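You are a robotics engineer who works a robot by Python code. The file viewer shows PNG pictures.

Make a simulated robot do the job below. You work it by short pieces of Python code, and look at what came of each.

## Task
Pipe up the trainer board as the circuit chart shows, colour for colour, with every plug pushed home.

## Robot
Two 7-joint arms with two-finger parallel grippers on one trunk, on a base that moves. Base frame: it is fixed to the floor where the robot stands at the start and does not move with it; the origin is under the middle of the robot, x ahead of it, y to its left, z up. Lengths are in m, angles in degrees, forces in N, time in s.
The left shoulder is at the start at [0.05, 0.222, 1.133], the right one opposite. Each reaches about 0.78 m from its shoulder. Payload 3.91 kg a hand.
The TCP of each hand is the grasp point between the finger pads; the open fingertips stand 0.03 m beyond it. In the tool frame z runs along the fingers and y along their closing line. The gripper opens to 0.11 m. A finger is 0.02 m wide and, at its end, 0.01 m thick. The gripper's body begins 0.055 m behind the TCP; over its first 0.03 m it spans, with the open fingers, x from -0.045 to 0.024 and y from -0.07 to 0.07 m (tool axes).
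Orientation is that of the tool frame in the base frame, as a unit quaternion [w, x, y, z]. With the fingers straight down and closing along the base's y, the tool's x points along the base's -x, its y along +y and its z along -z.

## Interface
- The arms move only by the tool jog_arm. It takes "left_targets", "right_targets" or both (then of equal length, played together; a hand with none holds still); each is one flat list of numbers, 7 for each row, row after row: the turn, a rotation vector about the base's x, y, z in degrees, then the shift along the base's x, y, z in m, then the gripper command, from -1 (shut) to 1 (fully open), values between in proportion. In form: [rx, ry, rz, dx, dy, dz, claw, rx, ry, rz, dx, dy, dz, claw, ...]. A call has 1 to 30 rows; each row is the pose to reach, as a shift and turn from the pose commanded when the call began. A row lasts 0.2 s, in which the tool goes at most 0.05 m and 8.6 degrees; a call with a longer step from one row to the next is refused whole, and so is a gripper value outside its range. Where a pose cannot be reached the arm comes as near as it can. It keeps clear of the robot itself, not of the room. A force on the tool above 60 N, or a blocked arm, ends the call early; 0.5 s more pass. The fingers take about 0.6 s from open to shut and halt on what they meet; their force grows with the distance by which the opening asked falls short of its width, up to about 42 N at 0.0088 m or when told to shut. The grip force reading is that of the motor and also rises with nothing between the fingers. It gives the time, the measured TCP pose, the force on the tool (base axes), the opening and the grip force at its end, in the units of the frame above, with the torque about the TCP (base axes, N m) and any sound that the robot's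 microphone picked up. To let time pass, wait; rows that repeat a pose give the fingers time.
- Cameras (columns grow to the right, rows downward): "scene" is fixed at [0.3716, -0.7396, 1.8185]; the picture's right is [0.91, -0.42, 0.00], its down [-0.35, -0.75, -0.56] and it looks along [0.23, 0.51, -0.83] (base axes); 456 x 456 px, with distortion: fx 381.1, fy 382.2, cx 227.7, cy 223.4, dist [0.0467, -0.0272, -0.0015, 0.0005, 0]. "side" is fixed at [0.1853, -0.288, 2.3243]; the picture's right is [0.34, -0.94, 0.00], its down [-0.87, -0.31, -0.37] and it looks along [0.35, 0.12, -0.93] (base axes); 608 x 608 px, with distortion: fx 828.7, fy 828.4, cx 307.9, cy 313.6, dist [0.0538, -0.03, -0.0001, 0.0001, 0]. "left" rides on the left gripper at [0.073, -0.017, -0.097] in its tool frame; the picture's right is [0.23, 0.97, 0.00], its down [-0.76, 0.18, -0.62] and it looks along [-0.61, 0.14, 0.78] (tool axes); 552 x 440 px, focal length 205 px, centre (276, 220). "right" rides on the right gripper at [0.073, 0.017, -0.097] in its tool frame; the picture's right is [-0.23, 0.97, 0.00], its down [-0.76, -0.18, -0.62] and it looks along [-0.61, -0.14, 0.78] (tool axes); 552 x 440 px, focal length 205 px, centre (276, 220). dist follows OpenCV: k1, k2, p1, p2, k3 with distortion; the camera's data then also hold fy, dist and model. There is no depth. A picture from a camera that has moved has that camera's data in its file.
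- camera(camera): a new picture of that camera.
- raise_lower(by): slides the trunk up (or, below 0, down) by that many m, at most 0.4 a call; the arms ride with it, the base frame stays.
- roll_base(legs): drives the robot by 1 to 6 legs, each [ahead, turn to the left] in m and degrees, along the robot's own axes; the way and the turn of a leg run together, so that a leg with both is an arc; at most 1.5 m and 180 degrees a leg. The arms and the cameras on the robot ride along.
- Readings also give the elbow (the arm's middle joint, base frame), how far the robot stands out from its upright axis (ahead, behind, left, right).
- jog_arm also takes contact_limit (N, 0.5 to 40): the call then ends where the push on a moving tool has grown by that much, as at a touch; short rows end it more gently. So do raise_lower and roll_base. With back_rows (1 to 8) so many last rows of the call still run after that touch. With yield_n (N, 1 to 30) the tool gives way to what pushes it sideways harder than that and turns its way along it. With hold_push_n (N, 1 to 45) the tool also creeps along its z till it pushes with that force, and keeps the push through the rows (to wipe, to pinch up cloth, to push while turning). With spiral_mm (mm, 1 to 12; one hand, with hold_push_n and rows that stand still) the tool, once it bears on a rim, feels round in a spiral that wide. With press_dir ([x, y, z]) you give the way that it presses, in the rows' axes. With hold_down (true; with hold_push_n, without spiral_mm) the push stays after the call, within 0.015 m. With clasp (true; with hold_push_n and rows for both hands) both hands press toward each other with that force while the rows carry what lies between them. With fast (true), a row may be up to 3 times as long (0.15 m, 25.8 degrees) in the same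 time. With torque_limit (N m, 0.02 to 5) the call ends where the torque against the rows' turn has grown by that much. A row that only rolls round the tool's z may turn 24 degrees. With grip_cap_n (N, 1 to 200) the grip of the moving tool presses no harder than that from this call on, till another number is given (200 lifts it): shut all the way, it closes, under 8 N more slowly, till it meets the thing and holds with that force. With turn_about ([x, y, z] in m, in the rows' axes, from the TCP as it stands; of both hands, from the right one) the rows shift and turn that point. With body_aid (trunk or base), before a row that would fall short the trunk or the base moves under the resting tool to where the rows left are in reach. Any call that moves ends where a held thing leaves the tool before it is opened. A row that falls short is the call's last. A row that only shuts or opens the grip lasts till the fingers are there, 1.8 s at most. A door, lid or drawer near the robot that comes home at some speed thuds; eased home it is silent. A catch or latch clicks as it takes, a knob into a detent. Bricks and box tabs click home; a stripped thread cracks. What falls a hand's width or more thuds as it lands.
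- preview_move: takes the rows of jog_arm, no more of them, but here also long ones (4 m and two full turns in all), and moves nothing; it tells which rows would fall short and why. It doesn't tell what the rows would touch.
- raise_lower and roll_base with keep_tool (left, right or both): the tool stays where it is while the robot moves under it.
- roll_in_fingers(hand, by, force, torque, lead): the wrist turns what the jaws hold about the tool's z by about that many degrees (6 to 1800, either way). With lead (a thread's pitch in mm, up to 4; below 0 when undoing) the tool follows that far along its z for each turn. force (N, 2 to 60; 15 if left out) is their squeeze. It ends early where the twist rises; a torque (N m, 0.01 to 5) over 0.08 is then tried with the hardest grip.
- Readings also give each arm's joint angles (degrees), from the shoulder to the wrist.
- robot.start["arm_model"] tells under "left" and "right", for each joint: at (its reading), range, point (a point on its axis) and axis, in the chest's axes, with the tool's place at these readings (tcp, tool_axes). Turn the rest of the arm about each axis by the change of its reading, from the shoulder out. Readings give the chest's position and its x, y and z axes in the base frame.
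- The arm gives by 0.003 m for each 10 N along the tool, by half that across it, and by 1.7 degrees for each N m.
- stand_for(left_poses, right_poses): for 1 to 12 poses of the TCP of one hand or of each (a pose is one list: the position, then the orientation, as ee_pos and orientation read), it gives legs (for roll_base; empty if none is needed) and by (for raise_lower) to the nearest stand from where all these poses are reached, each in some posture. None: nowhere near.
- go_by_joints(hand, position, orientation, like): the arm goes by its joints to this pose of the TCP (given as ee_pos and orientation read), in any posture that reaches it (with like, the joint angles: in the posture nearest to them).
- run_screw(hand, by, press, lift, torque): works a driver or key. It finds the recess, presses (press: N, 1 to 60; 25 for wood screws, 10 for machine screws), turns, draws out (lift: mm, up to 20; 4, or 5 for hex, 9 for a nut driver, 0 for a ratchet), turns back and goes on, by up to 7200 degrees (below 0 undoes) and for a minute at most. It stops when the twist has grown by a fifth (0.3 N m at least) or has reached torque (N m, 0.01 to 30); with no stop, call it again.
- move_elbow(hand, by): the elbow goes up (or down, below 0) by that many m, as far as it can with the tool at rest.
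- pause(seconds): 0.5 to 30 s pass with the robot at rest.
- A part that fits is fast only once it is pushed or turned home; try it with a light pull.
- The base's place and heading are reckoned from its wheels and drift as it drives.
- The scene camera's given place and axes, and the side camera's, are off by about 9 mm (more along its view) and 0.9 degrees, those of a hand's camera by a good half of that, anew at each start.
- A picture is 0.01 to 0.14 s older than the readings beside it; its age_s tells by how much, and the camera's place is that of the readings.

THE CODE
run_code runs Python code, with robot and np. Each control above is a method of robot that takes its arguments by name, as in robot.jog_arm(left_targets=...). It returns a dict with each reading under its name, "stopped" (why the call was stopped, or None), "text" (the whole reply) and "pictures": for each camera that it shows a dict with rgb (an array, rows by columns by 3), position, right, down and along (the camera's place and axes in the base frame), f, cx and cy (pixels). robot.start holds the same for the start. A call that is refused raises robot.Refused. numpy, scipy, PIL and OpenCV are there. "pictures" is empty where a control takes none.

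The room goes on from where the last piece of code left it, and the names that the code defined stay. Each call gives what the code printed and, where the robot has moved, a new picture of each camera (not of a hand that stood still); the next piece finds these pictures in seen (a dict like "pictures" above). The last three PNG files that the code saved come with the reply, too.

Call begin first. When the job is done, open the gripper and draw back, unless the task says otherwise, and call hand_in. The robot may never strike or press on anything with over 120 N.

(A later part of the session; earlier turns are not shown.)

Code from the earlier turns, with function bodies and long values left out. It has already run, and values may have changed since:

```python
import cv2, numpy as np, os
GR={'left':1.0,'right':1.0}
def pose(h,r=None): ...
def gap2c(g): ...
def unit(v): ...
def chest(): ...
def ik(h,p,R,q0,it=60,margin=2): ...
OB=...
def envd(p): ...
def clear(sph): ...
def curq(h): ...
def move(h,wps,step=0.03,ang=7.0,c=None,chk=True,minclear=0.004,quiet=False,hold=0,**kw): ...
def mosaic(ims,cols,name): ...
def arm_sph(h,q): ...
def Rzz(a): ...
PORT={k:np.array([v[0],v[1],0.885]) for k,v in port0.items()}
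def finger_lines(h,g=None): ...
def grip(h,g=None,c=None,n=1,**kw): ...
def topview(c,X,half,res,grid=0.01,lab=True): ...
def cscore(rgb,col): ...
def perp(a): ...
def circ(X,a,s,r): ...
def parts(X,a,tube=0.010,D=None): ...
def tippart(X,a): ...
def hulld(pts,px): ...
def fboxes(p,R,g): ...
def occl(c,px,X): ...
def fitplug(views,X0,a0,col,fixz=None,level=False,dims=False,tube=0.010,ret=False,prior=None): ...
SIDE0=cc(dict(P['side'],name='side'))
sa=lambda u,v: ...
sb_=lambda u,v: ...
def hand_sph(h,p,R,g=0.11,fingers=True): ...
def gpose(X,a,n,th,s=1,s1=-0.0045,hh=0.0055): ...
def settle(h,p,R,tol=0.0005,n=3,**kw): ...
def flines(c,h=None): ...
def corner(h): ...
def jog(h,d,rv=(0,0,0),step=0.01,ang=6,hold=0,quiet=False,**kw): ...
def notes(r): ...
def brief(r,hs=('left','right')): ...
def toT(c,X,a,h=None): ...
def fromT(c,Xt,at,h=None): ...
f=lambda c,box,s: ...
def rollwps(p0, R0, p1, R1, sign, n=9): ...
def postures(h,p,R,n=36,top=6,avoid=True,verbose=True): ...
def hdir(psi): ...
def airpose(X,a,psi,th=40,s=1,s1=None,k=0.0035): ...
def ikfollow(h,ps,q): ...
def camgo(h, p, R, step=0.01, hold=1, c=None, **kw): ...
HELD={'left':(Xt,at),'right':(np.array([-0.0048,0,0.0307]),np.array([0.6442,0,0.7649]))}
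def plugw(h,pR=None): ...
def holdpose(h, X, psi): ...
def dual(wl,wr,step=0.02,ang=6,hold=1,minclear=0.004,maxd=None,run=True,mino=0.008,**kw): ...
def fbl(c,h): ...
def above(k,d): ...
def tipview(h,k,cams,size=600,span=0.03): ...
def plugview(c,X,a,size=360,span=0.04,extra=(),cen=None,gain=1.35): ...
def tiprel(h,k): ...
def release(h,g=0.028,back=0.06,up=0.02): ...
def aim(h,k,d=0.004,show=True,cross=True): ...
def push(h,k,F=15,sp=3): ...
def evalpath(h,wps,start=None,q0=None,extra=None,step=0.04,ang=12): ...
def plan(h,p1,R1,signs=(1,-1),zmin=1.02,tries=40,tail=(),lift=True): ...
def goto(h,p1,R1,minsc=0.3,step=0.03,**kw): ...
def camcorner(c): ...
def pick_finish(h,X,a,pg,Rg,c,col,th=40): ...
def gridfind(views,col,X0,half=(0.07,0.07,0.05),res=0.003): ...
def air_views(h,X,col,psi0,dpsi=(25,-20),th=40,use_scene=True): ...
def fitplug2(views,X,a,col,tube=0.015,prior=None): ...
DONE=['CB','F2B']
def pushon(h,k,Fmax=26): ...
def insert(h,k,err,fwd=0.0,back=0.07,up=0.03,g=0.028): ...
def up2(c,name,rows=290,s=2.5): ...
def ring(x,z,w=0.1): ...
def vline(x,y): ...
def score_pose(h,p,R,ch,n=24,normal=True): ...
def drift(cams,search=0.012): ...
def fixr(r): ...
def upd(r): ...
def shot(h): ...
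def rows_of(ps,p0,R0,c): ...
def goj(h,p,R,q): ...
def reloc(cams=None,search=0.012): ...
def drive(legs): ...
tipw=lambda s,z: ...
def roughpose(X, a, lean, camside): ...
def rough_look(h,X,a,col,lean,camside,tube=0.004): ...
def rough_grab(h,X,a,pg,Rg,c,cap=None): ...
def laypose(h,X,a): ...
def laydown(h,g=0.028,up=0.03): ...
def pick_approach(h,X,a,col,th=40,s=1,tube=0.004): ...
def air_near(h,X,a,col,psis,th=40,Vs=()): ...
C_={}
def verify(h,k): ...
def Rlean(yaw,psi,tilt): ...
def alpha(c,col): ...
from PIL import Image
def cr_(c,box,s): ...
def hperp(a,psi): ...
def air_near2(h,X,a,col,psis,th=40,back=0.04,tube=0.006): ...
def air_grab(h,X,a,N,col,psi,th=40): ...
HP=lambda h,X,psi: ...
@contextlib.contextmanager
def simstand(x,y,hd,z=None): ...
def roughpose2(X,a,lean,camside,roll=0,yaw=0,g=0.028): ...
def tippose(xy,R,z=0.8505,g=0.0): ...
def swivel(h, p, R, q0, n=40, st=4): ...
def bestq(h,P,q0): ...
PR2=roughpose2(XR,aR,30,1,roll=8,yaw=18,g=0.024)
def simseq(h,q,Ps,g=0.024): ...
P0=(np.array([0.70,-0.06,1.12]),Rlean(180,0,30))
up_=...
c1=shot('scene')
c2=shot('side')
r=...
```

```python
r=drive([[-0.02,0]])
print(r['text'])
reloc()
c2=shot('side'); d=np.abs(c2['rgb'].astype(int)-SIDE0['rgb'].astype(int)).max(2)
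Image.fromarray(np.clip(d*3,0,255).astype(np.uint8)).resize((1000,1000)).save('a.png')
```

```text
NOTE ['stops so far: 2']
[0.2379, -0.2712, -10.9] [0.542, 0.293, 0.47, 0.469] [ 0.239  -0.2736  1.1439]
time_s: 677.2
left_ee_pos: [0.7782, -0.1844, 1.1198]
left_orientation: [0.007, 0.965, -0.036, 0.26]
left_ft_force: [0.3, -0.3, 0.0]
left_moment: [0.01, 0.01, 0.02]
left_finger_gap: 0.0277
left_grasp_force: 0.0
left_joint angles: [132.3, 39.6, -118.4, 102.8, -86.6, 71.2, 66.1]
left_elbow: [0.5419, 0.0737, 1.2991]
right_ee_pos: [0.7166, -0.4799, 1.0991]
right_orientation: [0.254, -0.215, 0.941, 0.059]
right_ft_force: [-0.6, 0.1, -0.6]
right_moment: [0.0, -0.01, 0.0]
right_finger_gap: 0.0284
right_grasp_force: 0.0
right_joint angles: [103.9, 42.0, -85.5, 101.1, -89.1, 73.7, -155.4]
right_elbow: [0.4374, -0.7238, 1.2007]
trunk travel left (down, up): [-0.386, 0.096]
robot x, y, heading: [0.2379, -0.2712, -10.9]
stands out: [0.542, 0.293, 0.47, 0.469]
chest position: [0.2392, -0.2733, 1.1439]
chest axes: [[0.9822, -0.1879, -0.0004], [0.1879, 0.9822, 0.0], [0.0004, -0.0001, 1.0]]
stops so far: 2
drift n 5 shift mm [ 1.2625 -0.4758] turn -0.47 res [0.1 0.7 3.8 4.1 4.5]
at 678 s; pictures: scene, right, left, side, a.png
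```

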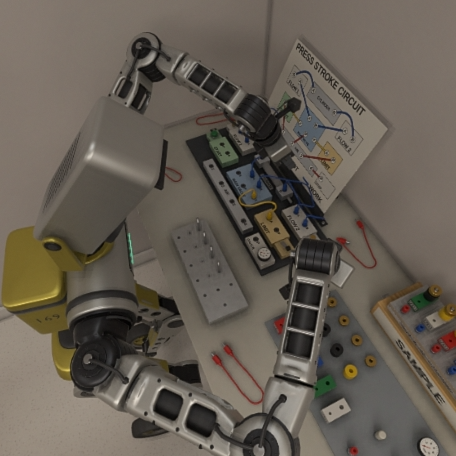

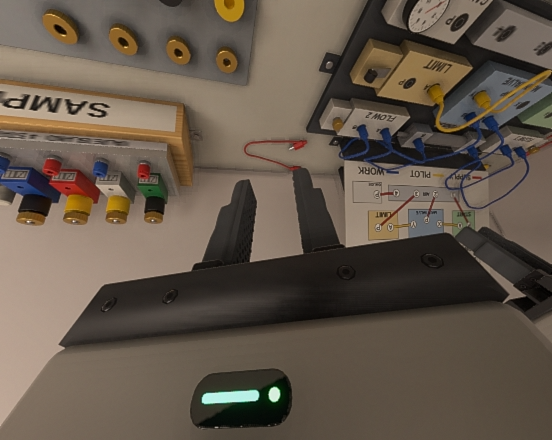

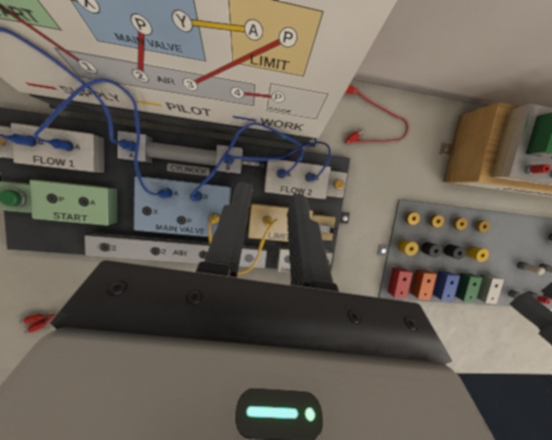

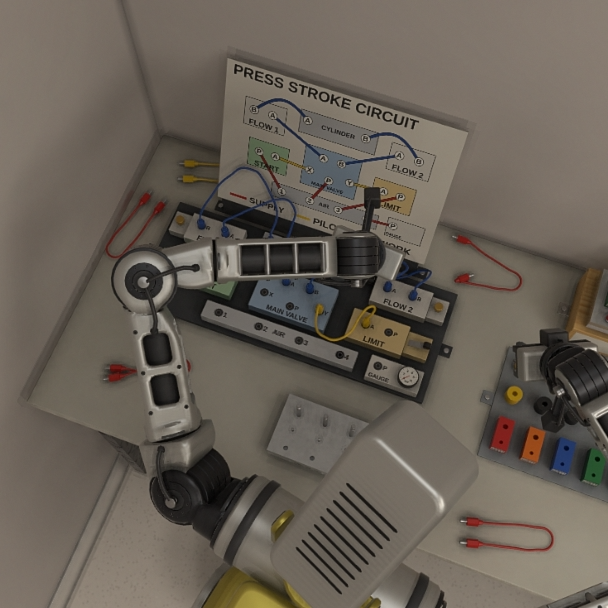

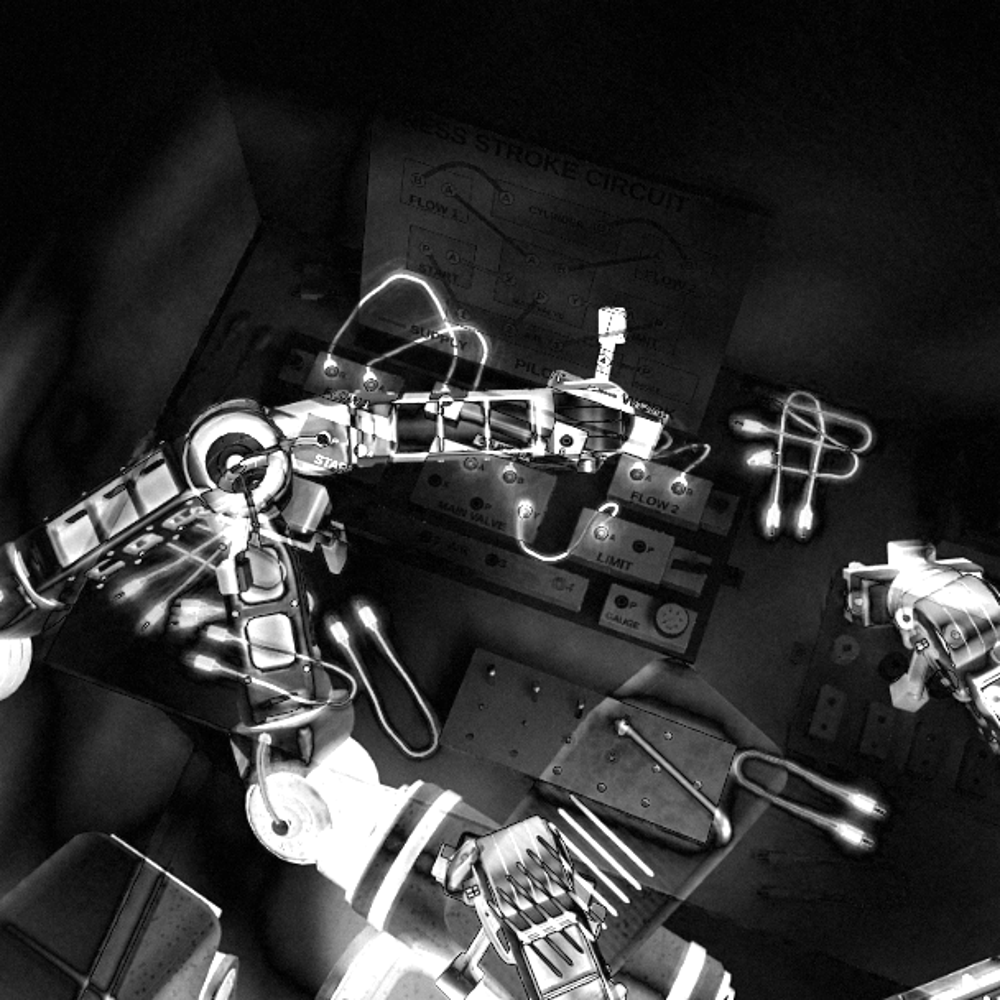

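```python
print(chest())
for tilt in(32,38,44):
    Rk=Rlean(185,5,tilt)
    PK=[tippose((0.945,0.243),Rk),tippose((0.89,0.235),Rk)]
    o,q=simseq('left',curq('left'),[(np.array([0.84,0.1,1.1]),Rk),up_(PK[0],0.08),PK[0],PK[1],up_(PK[1],0.05),up_(PR2,0.05),PR2,up_(PR2,0.2)])
    print(tilt,o,[clear(hand_sph('left',*P,0.0,fingers=False)) for P in PK])
```

```text
(array([ 0.2383, -0.27  ,  1.1439]), array([[ 0.9794,  0.202 ,  0.    ],
       [-0.202 ,  0.9794,  0.    ],
       [ 0.    ,  0.    ,  1.    ]]))
32 [(0.0, 0.061, 20), (0.0, 0.046, 13), (0.007, 0.046, 5), (0.0, 0.049, 22), (0.0, 0.053, 21), (0.0, 0.048, 15), (0.0, 0.051, 13), (0.0, 0.045, 14)] [(0.014842047005246339, 'lwall'), (0.01131658752903043, 'knob1')]
38 [(0.0, 0.052, 19), (0.0, 0.047, 16), (0.0, 0.047, 24), (0.0, 0.051, 16), (0.0, 0.055, 15), (0.0, 0.049, 11), (0.0, 0.052, 9), (0.0, 0.046, 10)] [(0.015148655033346899, 'chart'), (0.003469484709497272, 'knob1')]
44 [(0.0, 0.045, 18), (0.0, 0.045, 14), (0.0, 0.049, 24), (0.0, 0.053, 10), (0.0, 0.054, 8), (0.0, 0.051, 5), (0.0, 0.053, 4), (0.0, 0.047, 4)] [(0.005455599280529046, 'board'), (-0.0033969632173708724, 'knob1')]
at 678 s; pictures: none, as the robot has not moved
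```

```python
Rk=Rlean(185,5,36)
GR['left']=gap2c(0.002)
Pk0=tippose((0.945,0.243),Rk)
move('left',[(np.array([0.78,0.0,1.13]),Rlean(185,5,33)),(np.array([0.83,0.17,1.1]),Rk),(np.array([0.86,0.228,1.04]),Rk),(Pk0[0]+[-0.035,-0.006,0.085],Rk)],step=0.025,hold=2)
c=shot('left')
Image.fromarray(topview(c,np.array([0.92,0.24,0.855]),0.11,0.00025)).save('a.png')
for k,col in(('Y1a','y'),('Y1b','y'),('R2a','r'),('R2b','r')):
    print(k,fitplug([c],*C_[k],col,level=True,fixz=0.855,tube=0.004))
```

```text
check left ikerr 0.0001 hand 0.021 lwall arm 0.041 lwall other 0.186 q [ 110.   67. -130.   53.  -69.   41.   -3.]
NOTE ['stops so far: 2']
left [0.9005 0.2355 0.9641] F [-0.8, 0.4, -0.5] gap 0.0 gf 32.8 q [ 104   68 -121   53  -73   43   -2] elb [0.51 0.18 1.16]
Y1a (array([0.9354, 0.2325, 0.855 ]), array([-0.3077,  0.9515,  0.    ]), 0.07523985927884465)
Y1b (array([0.9689, 0.2439, 0.855 ]), array([-0.3468,  0.9379,  0.    ]), 0.10928429077002434)
R2a (array([0.854 , 0.2622, 0.855 ]), array([ 0.9722, -0.2341,  0.    ]), 0.133939909875702)
R2b (array([0.8623, 0.2972, 0.855 ]), array([ 0.9671, -0.2544,  0.    ]), 0.12763240044075416)
at 683 s; pictures: scene, left, side, a.png
```

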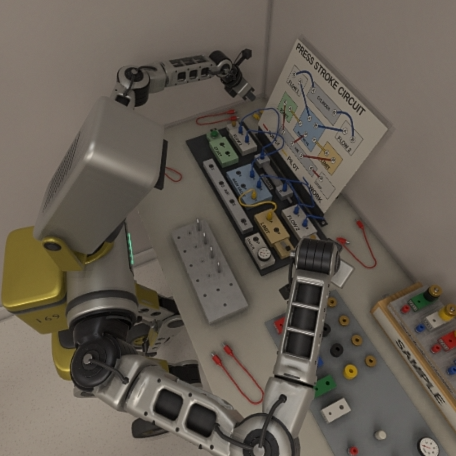

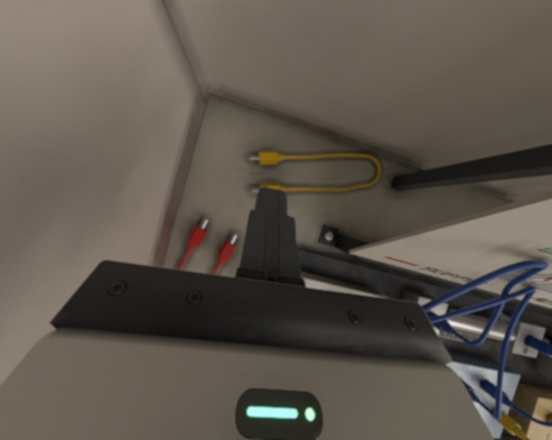

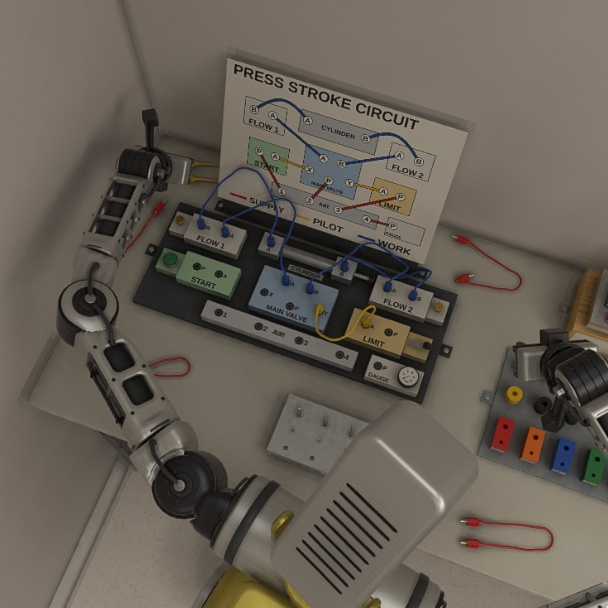

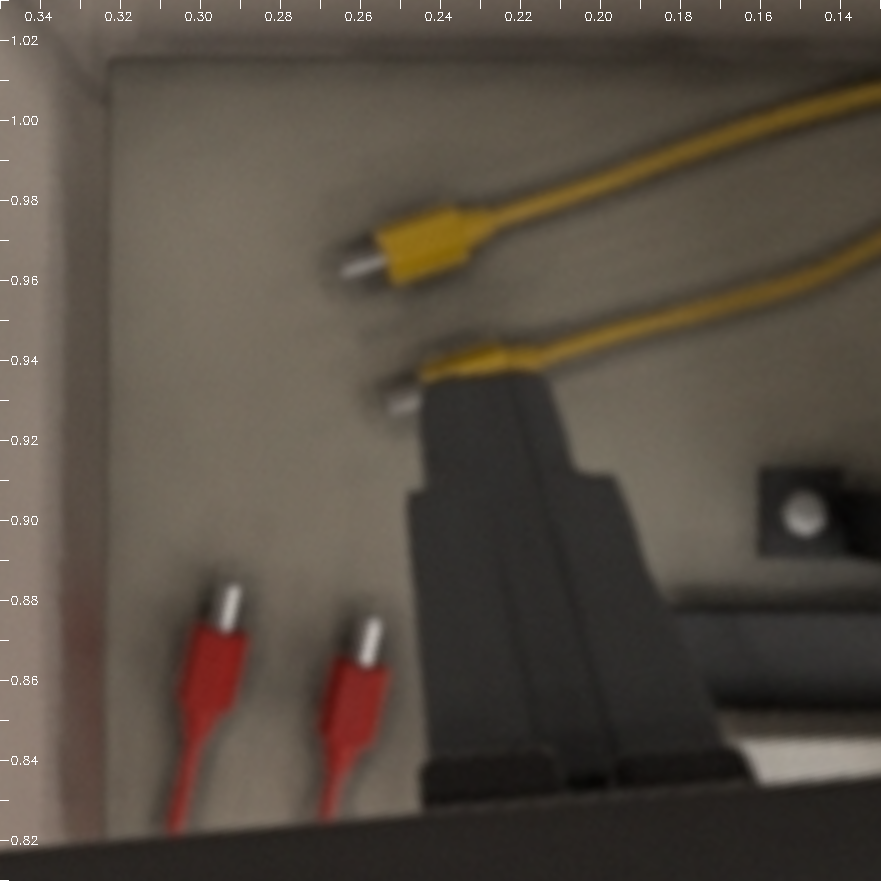

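```python
GR['left']=gap2c(0.004)
Rk2=Rlean(185,8,35)
def tipz(xy,R,z): return tippose(xy,R,z)
P1=tippose((0.948,0.246),Rk2,0.8525); zt=Rk2[:,2]
print([clear(hand_sph('left',P1[0]-d*zt,Rk2,0.004,fingers=False)) for d in(0.06,0.03,0)])
move('left',[(P1[0]-0.03*zt+[0,0,0.004],Rk2)],step=0.015,hold=1,contact_limit=5)
c=shot('left'); print((c['tcp'][0]-pose('left')[0])*1000)
camgo('left',P1[0]-0.018*zt+[0,0,0.002],Rk2,c=c,contact_limit=4,hold=0)
r=jog('left',0.018*zt,step=0.003,contact_limit=3)
c=shot('left'); print('corner',camcorner(c))
Image.fromarray(topview(c,np.array([0.94,0.24,0.855]),0.07,0.0002)).save('a.png')
```

```text
[(0.020191941450753547, 'lwall'), (0.016838996636993484, 'chart'), (0.014755222748410061, 'chart')]
check left ikerr 0.0001 hand 0.018 chart arm 0.052 lwall other 0.389 q [  91.   59. -118.   38.  -63.   39.  -11.]
NOTE ['stops so far: 2']
left [0.9227 0.2417 0.9112] F [0.2, 0.6, 0.2] gap 0.0039 gf 0.1 q [  90   59 -117   37  -64   40  -11] elb [0.55 0.14 1.14]
[ 0.3949 -0.048  -0.3122]
NOTE ['stops so far: 2']
NOTE ['stops so far: 2']
left [0.9377 0.2443 0.886 ] F [0.2, 0.6, -0.3] gap 0.0039 gf 0.0 q [  79   47 -108   12  -53   45  -26] elb [0.58 0.1  1.1 ]
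corner [0.9472 0.2457 0.8558]
at 688 s; pictures: scene, left, side, a.png
```

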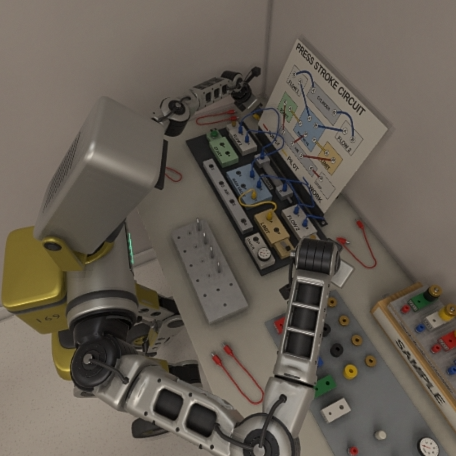

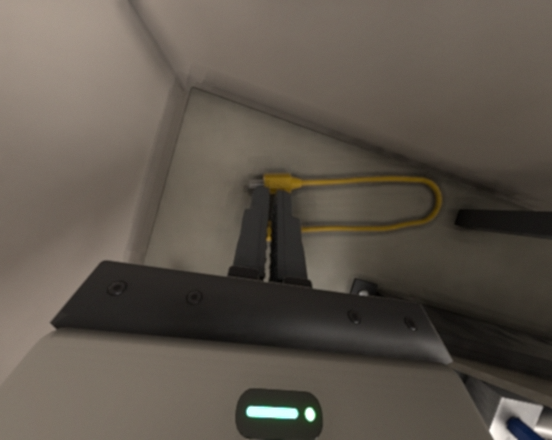

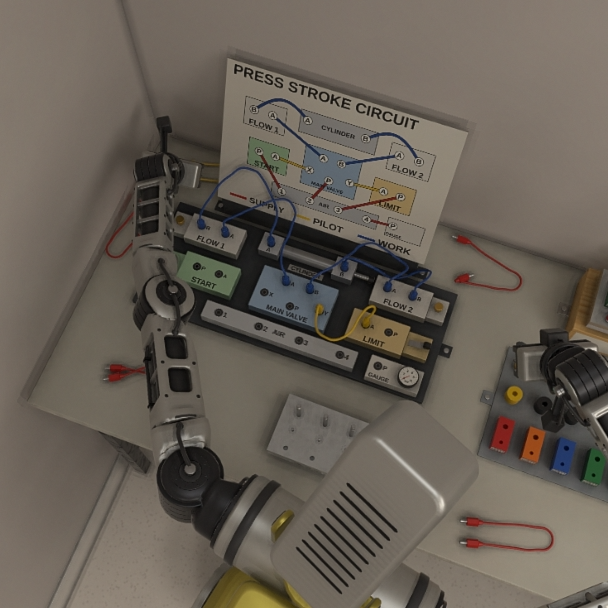

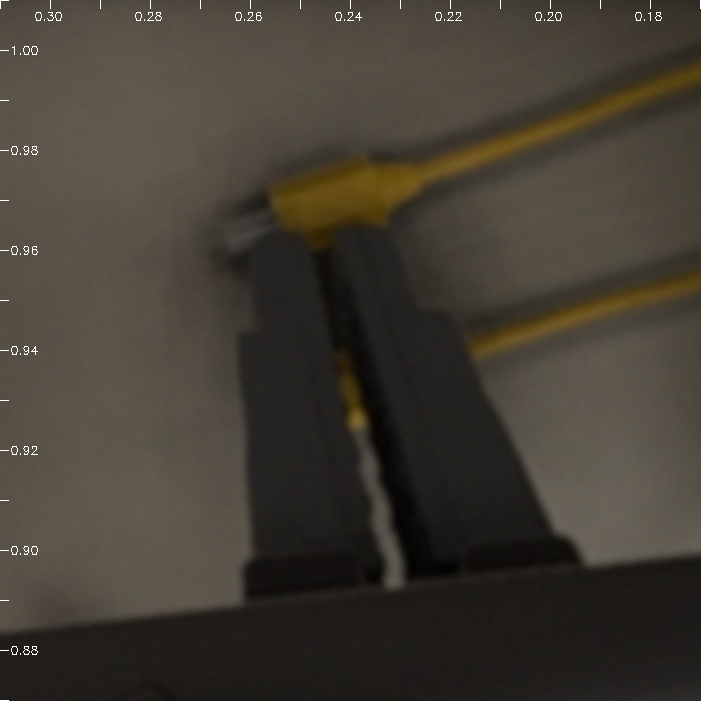

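```python
jog('left',[-0.004,0,-0.0035],step=0.002,contact_limit=3,quiet=True); print(corner('left'))
move('left',[tippose((0.928,0.244),Rlean(185,7,33),0.852),tippose((0.912,0.235),Rlean(185,5,31),0.852),tippose((0.900,0.224),Rlean(183,0,30),0.852)],step=0.004,contact_limit=4)
r=jog('left',[0.004,0.004,0.0],quiet=True)
r=jog('left',[0,0.002,0.05],quiet=True); grip('left',0.034)
c=shot('left')
Image.fromarray(topview(c,np.array([0.92,0.22,0.855]),0.08,0.0002)).save('a.png')
```

```text
NOTE ['stops so far: 2']
[0.943  0.2466 0.8518]
check left ikerr 0.0002 hand 0.004 table arm 0.049 lwall other 0.386 q [  89.   63. -116.   45.  -63.   42.  -11.]
NOTE ['stops so far: 2']
left [0.8947 0.2251 0.8848] F [-0.5, -0.9, -0.2] gap 0.0039 gf 0.0 q [  89   63 -115   45  -63   42  -11] elb [0.53 0.16 1.14]
NOTE ['stops so far: 2']
NOTE ['stops so far: 2']
at 695 s; pictures: scene, left, side, a.png
```

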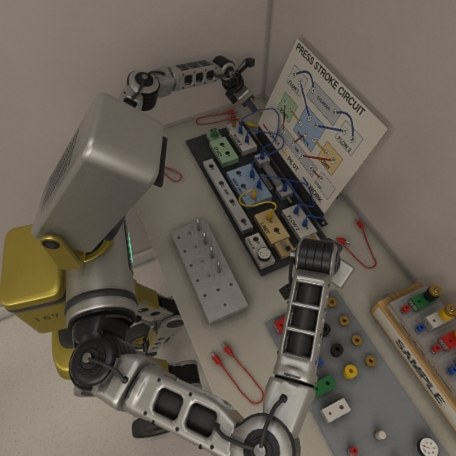

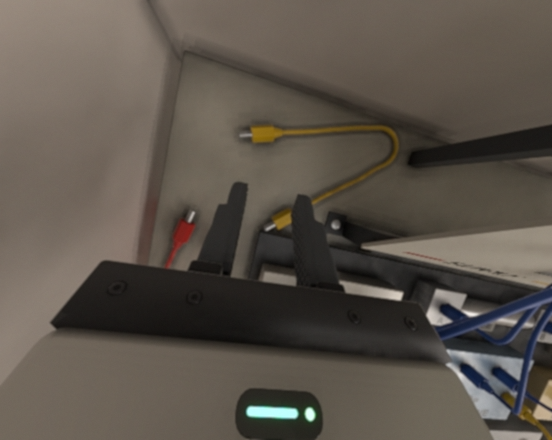

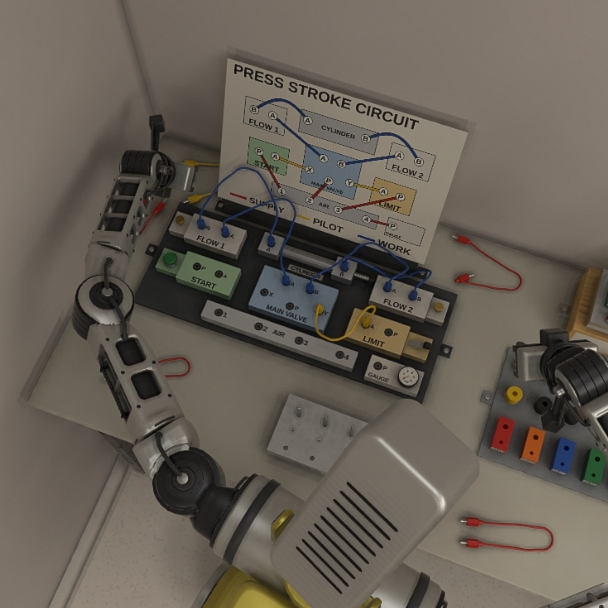

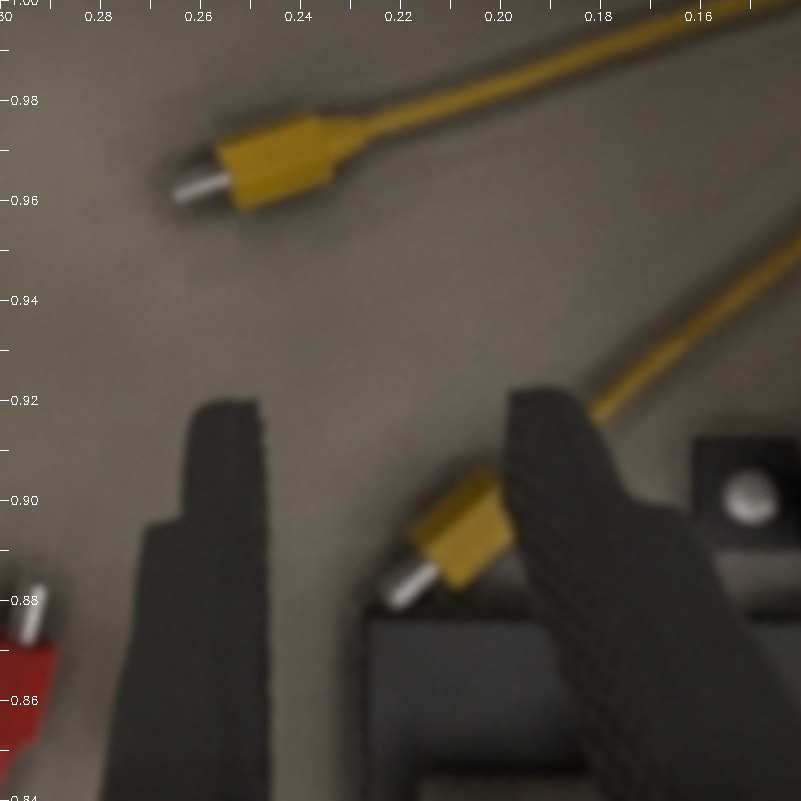

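```python
_notes=notes
def notes(r):
    s=[l for l in r['text'].split('\n') if not any(l.startswith(p) for p in('time_s','left_','right_','trunk travel','robot x','stands out','chest ','left joints','right joints','stops so far'))]
    if s: print('NOTE',s)
print({k:np.round(PORT[k],3).tolist() for k in DONE})
def addplug(k): P=PORT[k]; OB['p'+k]=([P[0]-0.007,P[1]-0.007,0.8],[P[0]+0.007,P[1]+0.007,0.918])
for k in DONE: addplug(k)
OB['base']=([0.64,-0.36,0.8],[0.875,0.225,0.858]); OB['flow1']=([0.79,0.08,0.8],[0.848,0.215,0.8853]); OB['foot']=([0.888,0.138,0.8],[0.913,0.161,0.858])
X,a,rms=fitplug([c],np.array([0.894,0.205,0.855]),np.array([-0.68,0.73,0]),'y',level=True,fixz=0.855,tube=0.004); print(X,a,rms)
XY,aY=X,a; res=[]
for lean in(0,-10,-15,-20,-25,-30):
  for roll in(0,-6,6):
    for yaw in(0,10,20,28):
      p,R=roughpose2(X-0.002*a,a,lean,-1,roll,yaw,g=0.026)
      cl=clear(hand_sph('left',p,R,0.026,fingers=False)); hs=hand_sph('left',p,R,0.026)[:14]; D=envd(hs[:,:3]); cf=min(((d-hs[:,3]).min(),k) for k,d in D.items() if k!='table')
      o,q=simseq('left',curq('left'),[(p+[0,0,0.04],R),(p,R)])
      res.append((round(cl[0],3),cl[1],round(cf[0],4),cf[1],lean,roll,yaw,o))
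res.sort(key=lambda t:-min(t[0],0.02)+t[7][1][0]*5)
for r_ in res[:25]: print(r_)
```

```text
{'CB': [0.841, -0.133, 0.885], 'F2B': [0.829, -0.274, 0.885], 'MB': [0.775, -0.086, 0.885], 'F2A': [0.829, -0.223, 0.885], 'F1B': [0.83, 0.156, 0.885], 'CA': [0.841, 0.017, 0.885], 'F1A': [0.83, 0.107, 0.885], 'MA': [0.775, -0.038, 0.885], 'MY': [0.741, -0.118, 0.885], 'LA': [0.746, -0.208, 0.885]}
[0.8947 0.2066 0.855 ] [-0.6983  0.7159  0.    ] 0.12781738690276698
(0.013, 'pF1B', np.float64(0.0048), 'base', -30, 6, 28, [(0.0, 0.021, 34), (0.0, 0.021, 29)])
(0.012, 'pF1B', np.float64(0.0048), 'base', -25, 6, 28, [(0.0, 0.026, 24), (0.0, 0.026, 16)])
(0.011, 'pF1B', np.float64(0.0002), 'base', -30, -6, 10, [(0.0, 0.026, 33), (0.0, 0.026, 33)])
(0.01, 'pF1B', np.float64(0.0002), 'base', -25, -6, 10, [(0.0, 0.037, 33), (0.0, 0.037, 30)])
(0.009, 'pF1B', np.float64(0.0003), 'base', -15, -6, 10, [(0.0, 0.048, 23), (0.0, 0.059, 15)])
(0.009, 'pF1B', np.float64(0.0034), 'base', -25, 0, 20, [(0.0, 0.034, 29), (0.0, 0.034, 24)])
(0.008, 'pF1B', np.float64(0.0003), 'base', -20, -6, 10, [(0.0, 0.045, 30), (0.0, 0.048, 25)])
(0.013, 'lwall', np.float64(-0.0014), 'base', -25, -6, 0, [(0.0, 0.022, 19), (0.001, 0.022, 5)])
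(0.007, 'pF1B', np.float64(0.0034), 'base', -30, 0, 20, [(0.0, 0.027, 34), (0.0, 0.027, 31)])
(0.006, 'lwall', np.float64(-0.0015), 'base', -30, -6, 0, [(0.0, 0.01, 21), (0.0, 0.01, 7)])
(0.005, 'pF1B', np.float64(0.0046), 'base', -10, -6, 28, [(0.0, 0.055, 19), (0.0, 0.058, 9)])
(0.005, 'pF1B', np.float64(0.0025), 'base', -15, -6, 20, [(0.0, 0.05, 30), (0.0, 0.069, 25)])
(0.01, 'pF1B', np.float64(0.0033), 'base', -20, 0, 20, [(0.0, 0.042, 19), (0.001, 0.042, 5)])
(0.005, 'pF1B', np.float64(0.0024), 'base', -20, -6, 20, [(0.0, 0.05, 32), (0.0, 0.061, 34)])
(0.015, 'pF1B', np.float64(-0.0014), 'base', -20, -6, 0, [(0.0, 0.035, 15), (0.002, 0.036, 5)])
(0.004, 'pF1B', np.float64(0.0053), 'base', -25, 0, 28, [(0.0, 0.046, 33), (0.0, 0.046, 33)])
(0.003, 'pF1B', np.float64(0.0053), 'base', -20, 0, 28, [(0.0, 0.048, 29), (0.0, 0.051, 24)])
(0.003, 'pF1B', np.float64(0.0048), 'base', -30, 0, 28, [(0.0, 0.041, 33), (0.0, 0.041, 37)])
(0.002, 'pF1B', np.float64(0.0045), 'base', -15, -6, 28, [(0.0, 0.054, 30), (0.0, 0.074, 29)])
(0.002, 'pF1B', np.float64(0.0024), 'base', -25, -6, 20, [(0.0, 0.048, 32), (0.0, 0.053, 35)])
(0.002, 'pF1B', np.float64(0.0043), 'board', -25, -6, 28, [(0.0, 0.053, 31), (0.0, 0.066, 31)])
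(0.006, 'pF1B', np.float64(0.0026), 'base', -10, -6, 20, [(0.0, 0.051, 16), (0.001, 0.062, 5)])
(0.001, 'pF1B', np.float64(0.0044), 'base', -20, -6, 28, [(0.0, 0.055, 30), (0.0, 0.072, 31)])
(0.001, 'pF1B', np.float64(0.0023), 'base', -30, -6, 20, [(0.0, 0.045, 32), (0.0, 0.045, 36)])
(-0.002, 'pF1B', np.float64(0.0022), 'board', -30, -6, 28, [(0.0, 0.052, 31), (0.0, 0.06, 32)])
at 695 s; pictures: none, as the robot has not moved
```

```python
GR['left']=gap2c(0.027)
def rp(X,a): return roughpose2(X-0.002*a,a,-25,-1,1,17,g=0.027)
pg,Rg=rp(XY,aY)
move('left',[(pg+[0,0.005,0.045],Rg),(pg+[0,0,0.02],Rg)],step=0.012,hold=1,contact_limit=5)
c=shot('left'); X,a,rms=fitplug([c],XY,aY,'y',level=True,fixz=0.855,tube=0.004); print(X,a,rms,(c['tcp'][0]-pose('left')[0])*1000)
pg,Rg=rp(X,a)
mosaic([plugview(c,X,a,600,0.05,extra=flines(c))],1,'a.png')
```

```text
check left ikerr 0.0002 hand 0.009 lwall arm 0.022 lwall other 0.387 q [  83.   54. -105.   21.  -50.   65.  -58.]
NOTE ['stops so far: 2']
left [0.8858 0.2118 0.9024] F [-0.2, -0.3, -0.6] gap 0.0269 gf 0.0 q [  84   56 -104   25  -52   64  -56] elb [0.56 0.13 1.12]
[0.8945 0.2069 0.855 ] [-0.6764  0.7365  0.    ] 0.12723599293023688 [-0.8009 -0.4432 -0.1378]
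at 698 s; pictures: scene, left, side, a.png
```

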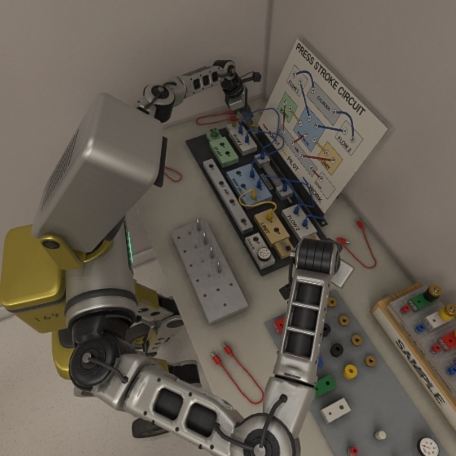

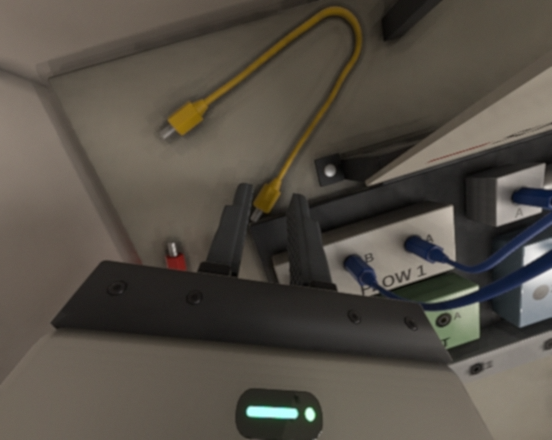

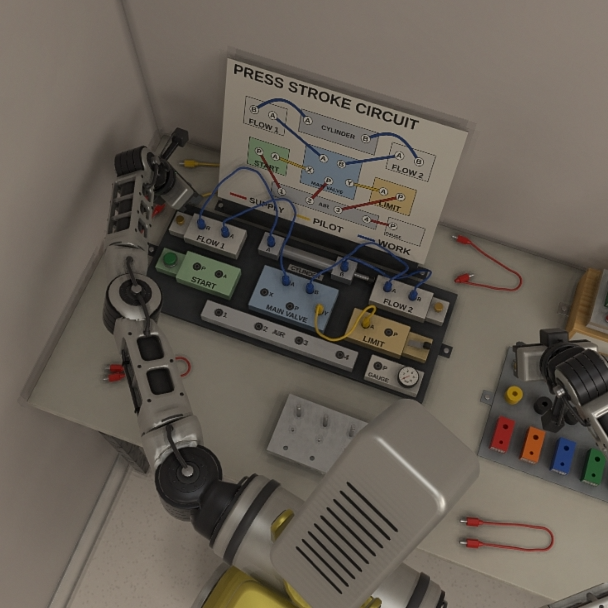

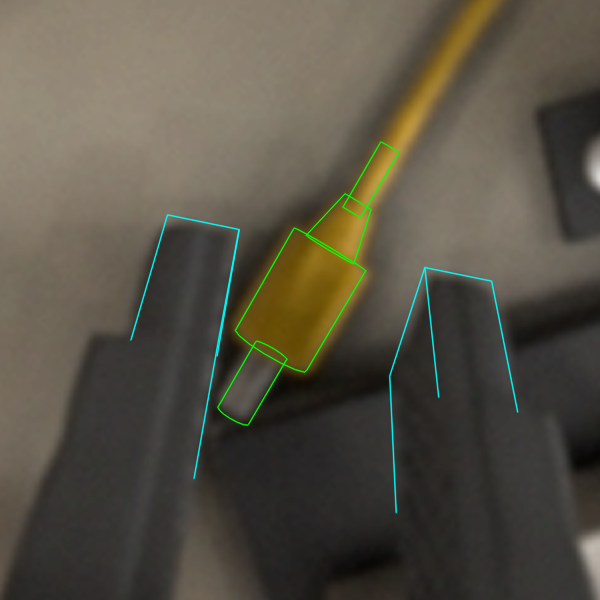

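```python
h='left'
camgo(h,pg+[0,0,0.006],Rg,c=c,hold=0,contact_limit=4)
r=jog(h,[0,0,-0.009],step=0.001,contact_limit=3,quiet=True); c=shot(h); C=camcorner(c); print('corner',C,r['stopped'])
if C[2]<0.8535:
    jog(h,[0,0,0.0007],quiet=True)
    grip(h,0.018); r=grip(h,c=-1); brief(r,[h])
    r=jog(h,[0,0.003,0.02],hold=1); c=shot(h)
    Xt,at=toT(c,X+[0,0.003,0.02],Rzz(17)@a); print(Xt,at); Xt[1]=0; at[1]=0; HELD[h]=(Xt,unit(at))
    mosaic([plugview(c,*fromT(c,*HELD[h]),600,0.05,extra=flines(c))],1,'a.png')
```

```text
NOTE ["stopped in row 2 (left hand): the force on the tool changed by as much as was asked; the commanded pose now lies on the row's line, as far along as the tool got"]
NOTE ["stopped in row 3 (left hand): the force on the tool changed by as much as was asked; the commanded pose now lies on the row's line, as far along as the tool got"]
corner [0.8889 0.2088 0.8607] stopped in row 3 (left hand): the force on the tool changed by as much as was asked; the commanded pose now lies on the row's line, as far along as the tool got
at 700 s; pictures: scene, left, side
```

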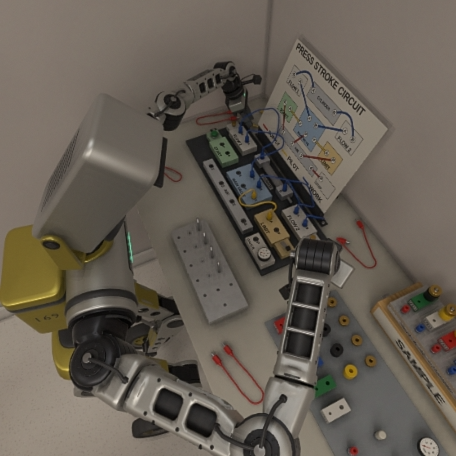

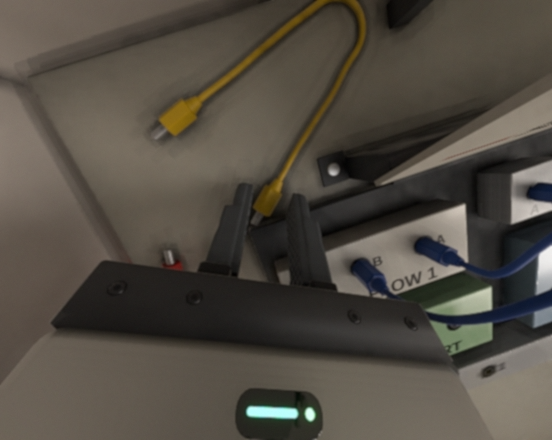

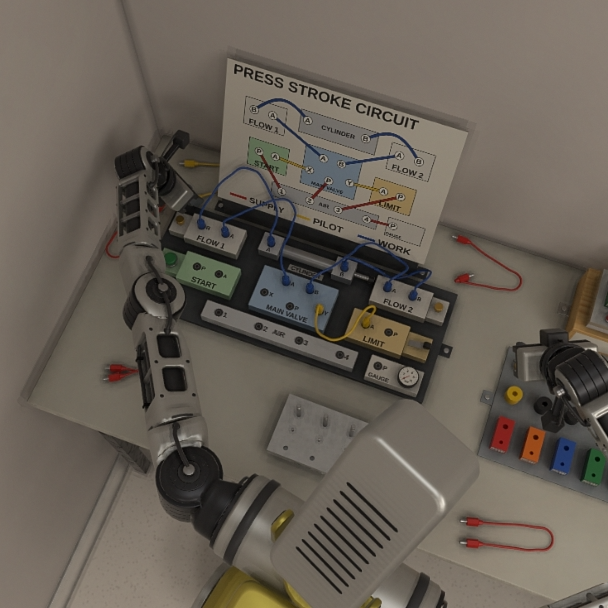

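```python
r=upd(robot.pause(seconds=1.5)); F1=np.array(r['left_ft_force']);M1=np.array(r['left_moment']); p1=pose('left')[0]; print(F1,M1,p1,curq('left'))
print([l for l in r['text'].split('\n') if 'left' in l])
jog('left',[0,0,0.008],quiet=True); r=upd(robot.pause(seconds=1.5)); F0=np.array(r['left_ft_force']);M0=np.array(r['left_moment']); print(F0,M0)
F=F1-F0;M=M1-M0; print('line through',p1+np.cross(F,M)/(F@F),'dir',F)
c2=shot('side');c1=shot('scene')
mosaic([cr_(c1,(195,60,295,160),6),cr_(c2,(130,140,250,260),5)],2,'a.png')
```

```text
[ 0.1  0.8 -0.2] [ 0.02 -0.01  0.01] [0.8863 0.2103 0.8931] [  81.    49.5 -109.2   11.6  -42.2   68.   -64. ]
['left_ee_pos: [0.8798, 0.2164, 0.8931]', 'left_orientation: [0.065, 0.946, -0.243, 0.206]', 'left_ft_force: [0.1, 0.8, -0.2]', 'left_mean force: [-0.11, -0.04, -0.06]', 'left_moment: [0.02, -0.01, 0.01]', 'left_finger_gap: 0.0269', 'left_grasp_force: 0.1', 'left_joint angles: [81.0, 49.5, -109.2, 11.6, -42.2, 68.0, -64.0]', 'left_elbow: [0.5716, 0.1077, 1.1071]', 'trunk travel left (down, up): [-0.391, 0.091]']
[-0.3  0.7  0. ] [ 0.01 -0.01 -0.03]
line through [0.9054 0.1246 0.8883] dir [ 0.4  0.1 -0.2]
at 704 s; pictures: scene, left, side, a.png
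```

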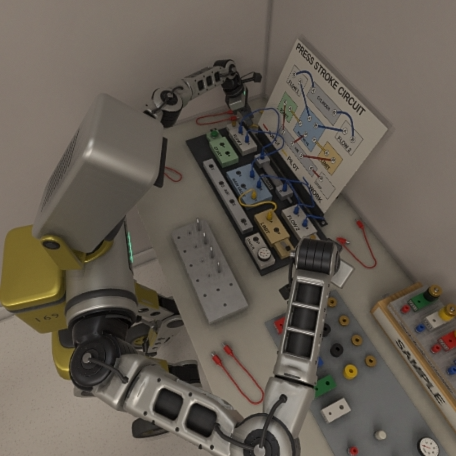

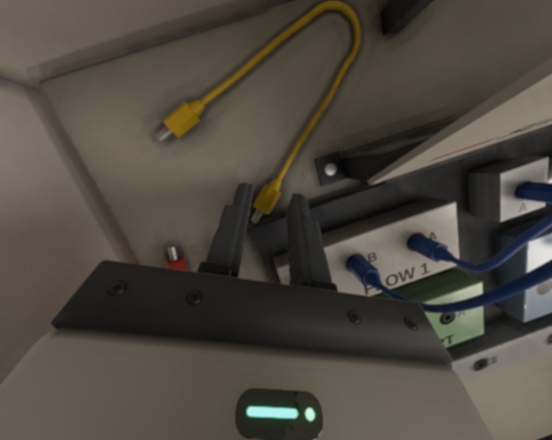

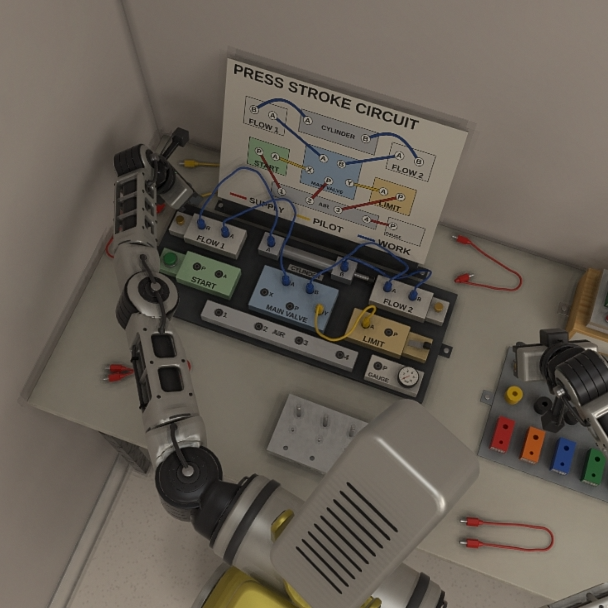

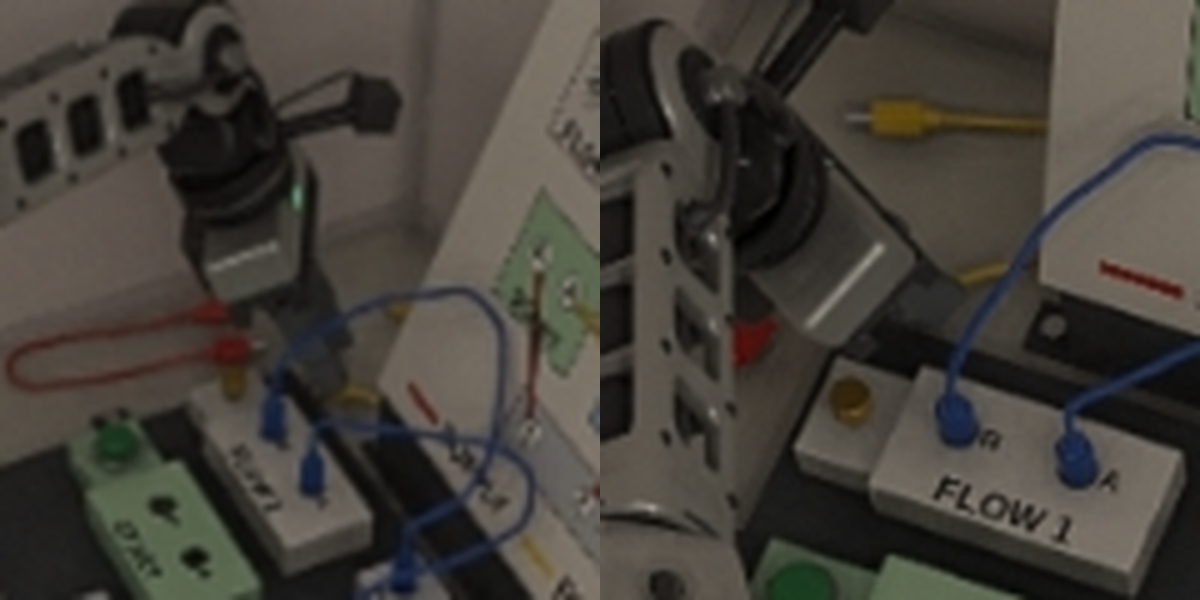

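```python
c0,C0=chest(); hd0=np.degrees(np.arctan2(C0[1,0],C0[0,0])); res=[]
for dz in(0,-0.05):
 with simstand(c0[0],c0[1],hd0,c0[2]+dz):
  q0=ik('left',*pose('left'),curq('left')+[5,5,0,15,0,0,0],it=200)[0]
  for lean in(-22,-27,-32):
   for roll in(-6,-3,0,4):
    for yaw in(12,18,24):
      p,R=roughpose2(X-0.002*a,a,lean,-1,roll,yaw,g=0.027)
      cl=clear(hand_sph('left',p,R,0.027,fingers=False)); hs=hand_sph('left',p,R,0.027)[:14]; D=envd(hs[:,:3]); cf=min(((d-hs[:,3]).min(),k) for k,d in D.items() if k!='table')
      o,q=simseq('left',q0,[(p+[0,0,0.02],R),(p,R)])
      res.append((round(cl[0],3),cl[1],round(float(cf[0]),4),dz,lean,roll,yaw,o[1],int(q[3])))
res=[t for t in res if t[-1]>27 and t[2]>0.0005]; res.sort(key=lambda t:-t[0])
for r_ in res[:14]: print(r_)
```

```text
(0.011, 'pF1B', 0.0021, -0.05, -27, 0, 18, (0.0, 0.025, 28), 30)
(0.011, 'lwall', 0.003, -0.05, -27, 4, 24, (0.0, 0.022, 26), 28)
(0.009, 'lwall', 0.0024, 0, -32, 0, 18, (0.0, 0.017, 28), 30)
(0.009, 'lwall', 0.0031, 0, -32, 4, 24, (0.0, 0.016, 28), 30)
(0.009, 'pF1B', 0.0034, -0.05, -22, 0, 24, (0.0, 0.041, 28), 30)
(0.009, 'lwall', 0.0024, -0.05, -32, 0, 18, (0.0, 0.017, 34), 36)
(0.009, 'lwall', 0.0031, -0.05, -32, 4, 24, (0.0, 0.016, 34), 36)
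(0.008, 'pF1B', 0.0017, 0, -32, -3, 18, (0.0, 0.026, 36), 38)
(0.008, 'pF1B', 0.0015, -0.05, -22, -3, 18, (0.0, 0.043, 29), 32)
(0.008, 'pF1B', 0.0017, -0.05, -32, -3, 18, (0.0, 0.026, 33), 43)
(0.007, 'pF1B', 0.0029, 0, -22, -3, 24, (0.0, 0.051, 28), 33)
(0.007, 'pF1B', 0.0016, 0, -27, -3, 18, (0.0, 0.034, 31), 33)
(0.007, 'pF1B', 0.0036, 0, -27, 0, 24, (0.0, 0.035, 31), 33)
(0.007, 'pF1B', 0.0029, -0.05, -22, -3, 24, (0.0, 0.051, 27), 38)
at 704 s; pictures: none, as the robot has not moved
```

```python
def rp(X,a): return roughpose2(X-0.002*a,a,-30,-1,-1,19,g=0.027)
pg,Rg=rp(X,a)
move('left',[(pg+[0,0,0.016],Rg)],step=0.006,ang=2,hold=1)
c=shot('left'); X,a,rms=fitplug([c],X,a,'y',level=True,fixz=0.855,tube=0.004); print(X,a,rms); pg,Rg=rp(X,a)
camgo(h,pg+[0,0,0.008],Rg,c=c,hold=0,step=0.002,contact_limit=4)
r=jog(h,[0,0,-0.011],step=0.001,contact_limit=3); c=shot(h); C=camcorner(c); print('corner',C)
mosaic([plugview(c,X,a,600,0.05,extra=flines(c))],1,'a.png')
```

```text
check left ikerr 0.0001 hand 0.011 base arm 0.025 lwall other 0.388 q [  86.   62. -111.   35.  -46.   55.  -57.]
NOTE ['stops so far: 2']
left [0.8844 0.212  0.8987] F [-0.8, -0.2, 0.4] gap 0.0269 gf 0.0 q [  86   62 -111   35  -46   55  -57] elb [0.54 0.15 1.13]
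[0.8958 0.2075 0.855 ] [-0.6688  0.7435  0.    ] 0.10691593190230787
NOTE ["stopped in row 4 (left hand): the force on the tool changed by as much as was asked; the commanded pose now lies on the row's line, as far along as the tool got"]
left [0.8852 0.2099 0.8892] F [1.1, 0.0, -0.7] gap 0.0269 gf 0.0 q [  84   61 -110   34  -45   54  -58] elb [0.54 0.15 1.12]
corner [0.8906 0.2066 0.8591]
at 708 s; pictures: scene, left, side, a.png
```

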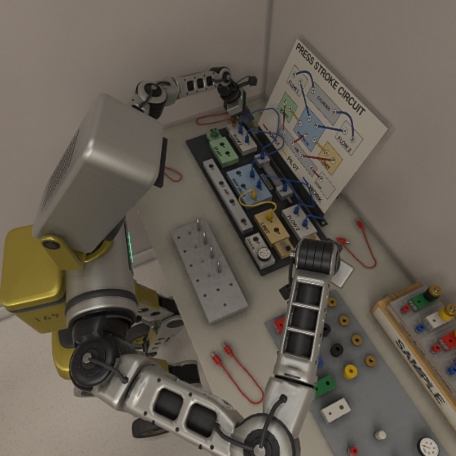

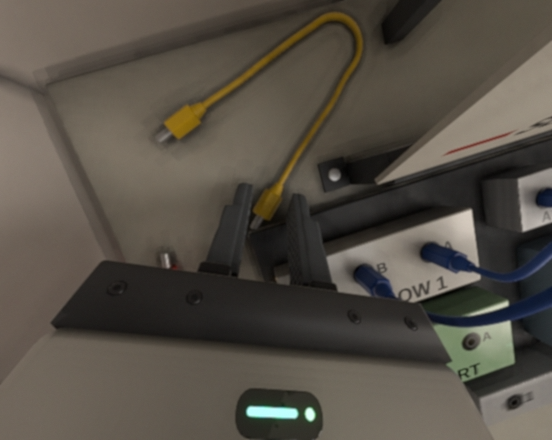

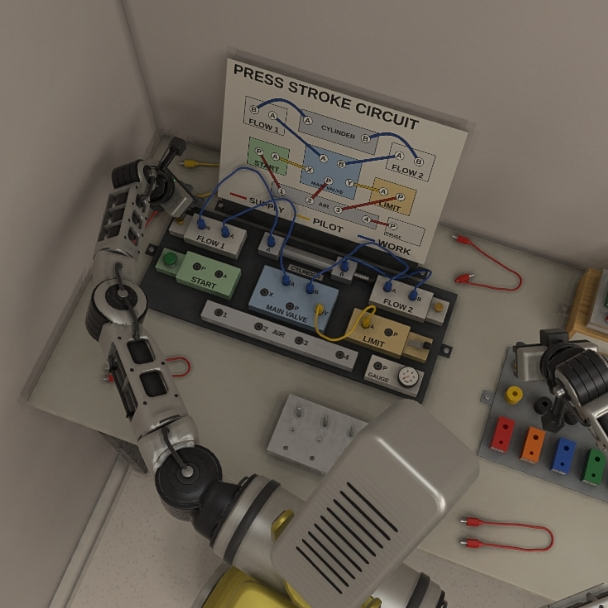

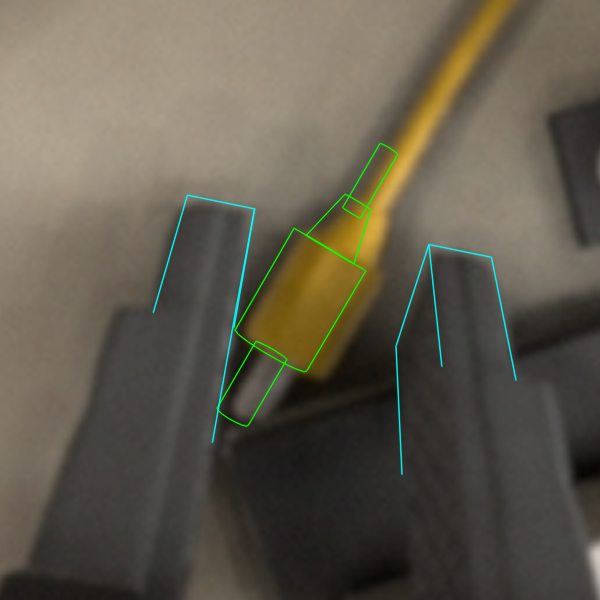

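```python
jog(h,[0.001,0.001,0.003],quiet=True); grip(h,0.031)
r=jog(h,[0,0,-0.014],step=0.001,contact_limit=3); c=shot(h); C=camcorner(c); print('corner',C)
X,a,rms=fitplug([c],X,a,'y',level=True,fixz=0.855,tube=0.004); print(X,a,rms,toT(c,X,a))
mosaic([plugview(c,X,a,600,0.05,extra=flines(c))],1,'a.png')
```

```text
NOTE ["stopped in row 4 (left hand): the force on the tool changed by as much as was asked; the commanded pose now lies on the row's line, as far along as the tool got"]
left [0.8867 0.2103 0.889 ] F [1.0, 0.1, 0.2] gap 0.0307 gf 0.0 q [  84   60 -110   33  -45   55  -59] elb [0.54 0.15 1.13]
corner [0.8905 0.2084 0.8588]
[0.8938 0.2062 0.855 ] [-0.6621  0.7494  0.    ] 0.11622656846139323 (array([-0.0085,  0.0004,  0.0353]), array([-0.8169, -0.3373, -0.4679]))
at 710 s; pictures: scene, left, side, a.png
```

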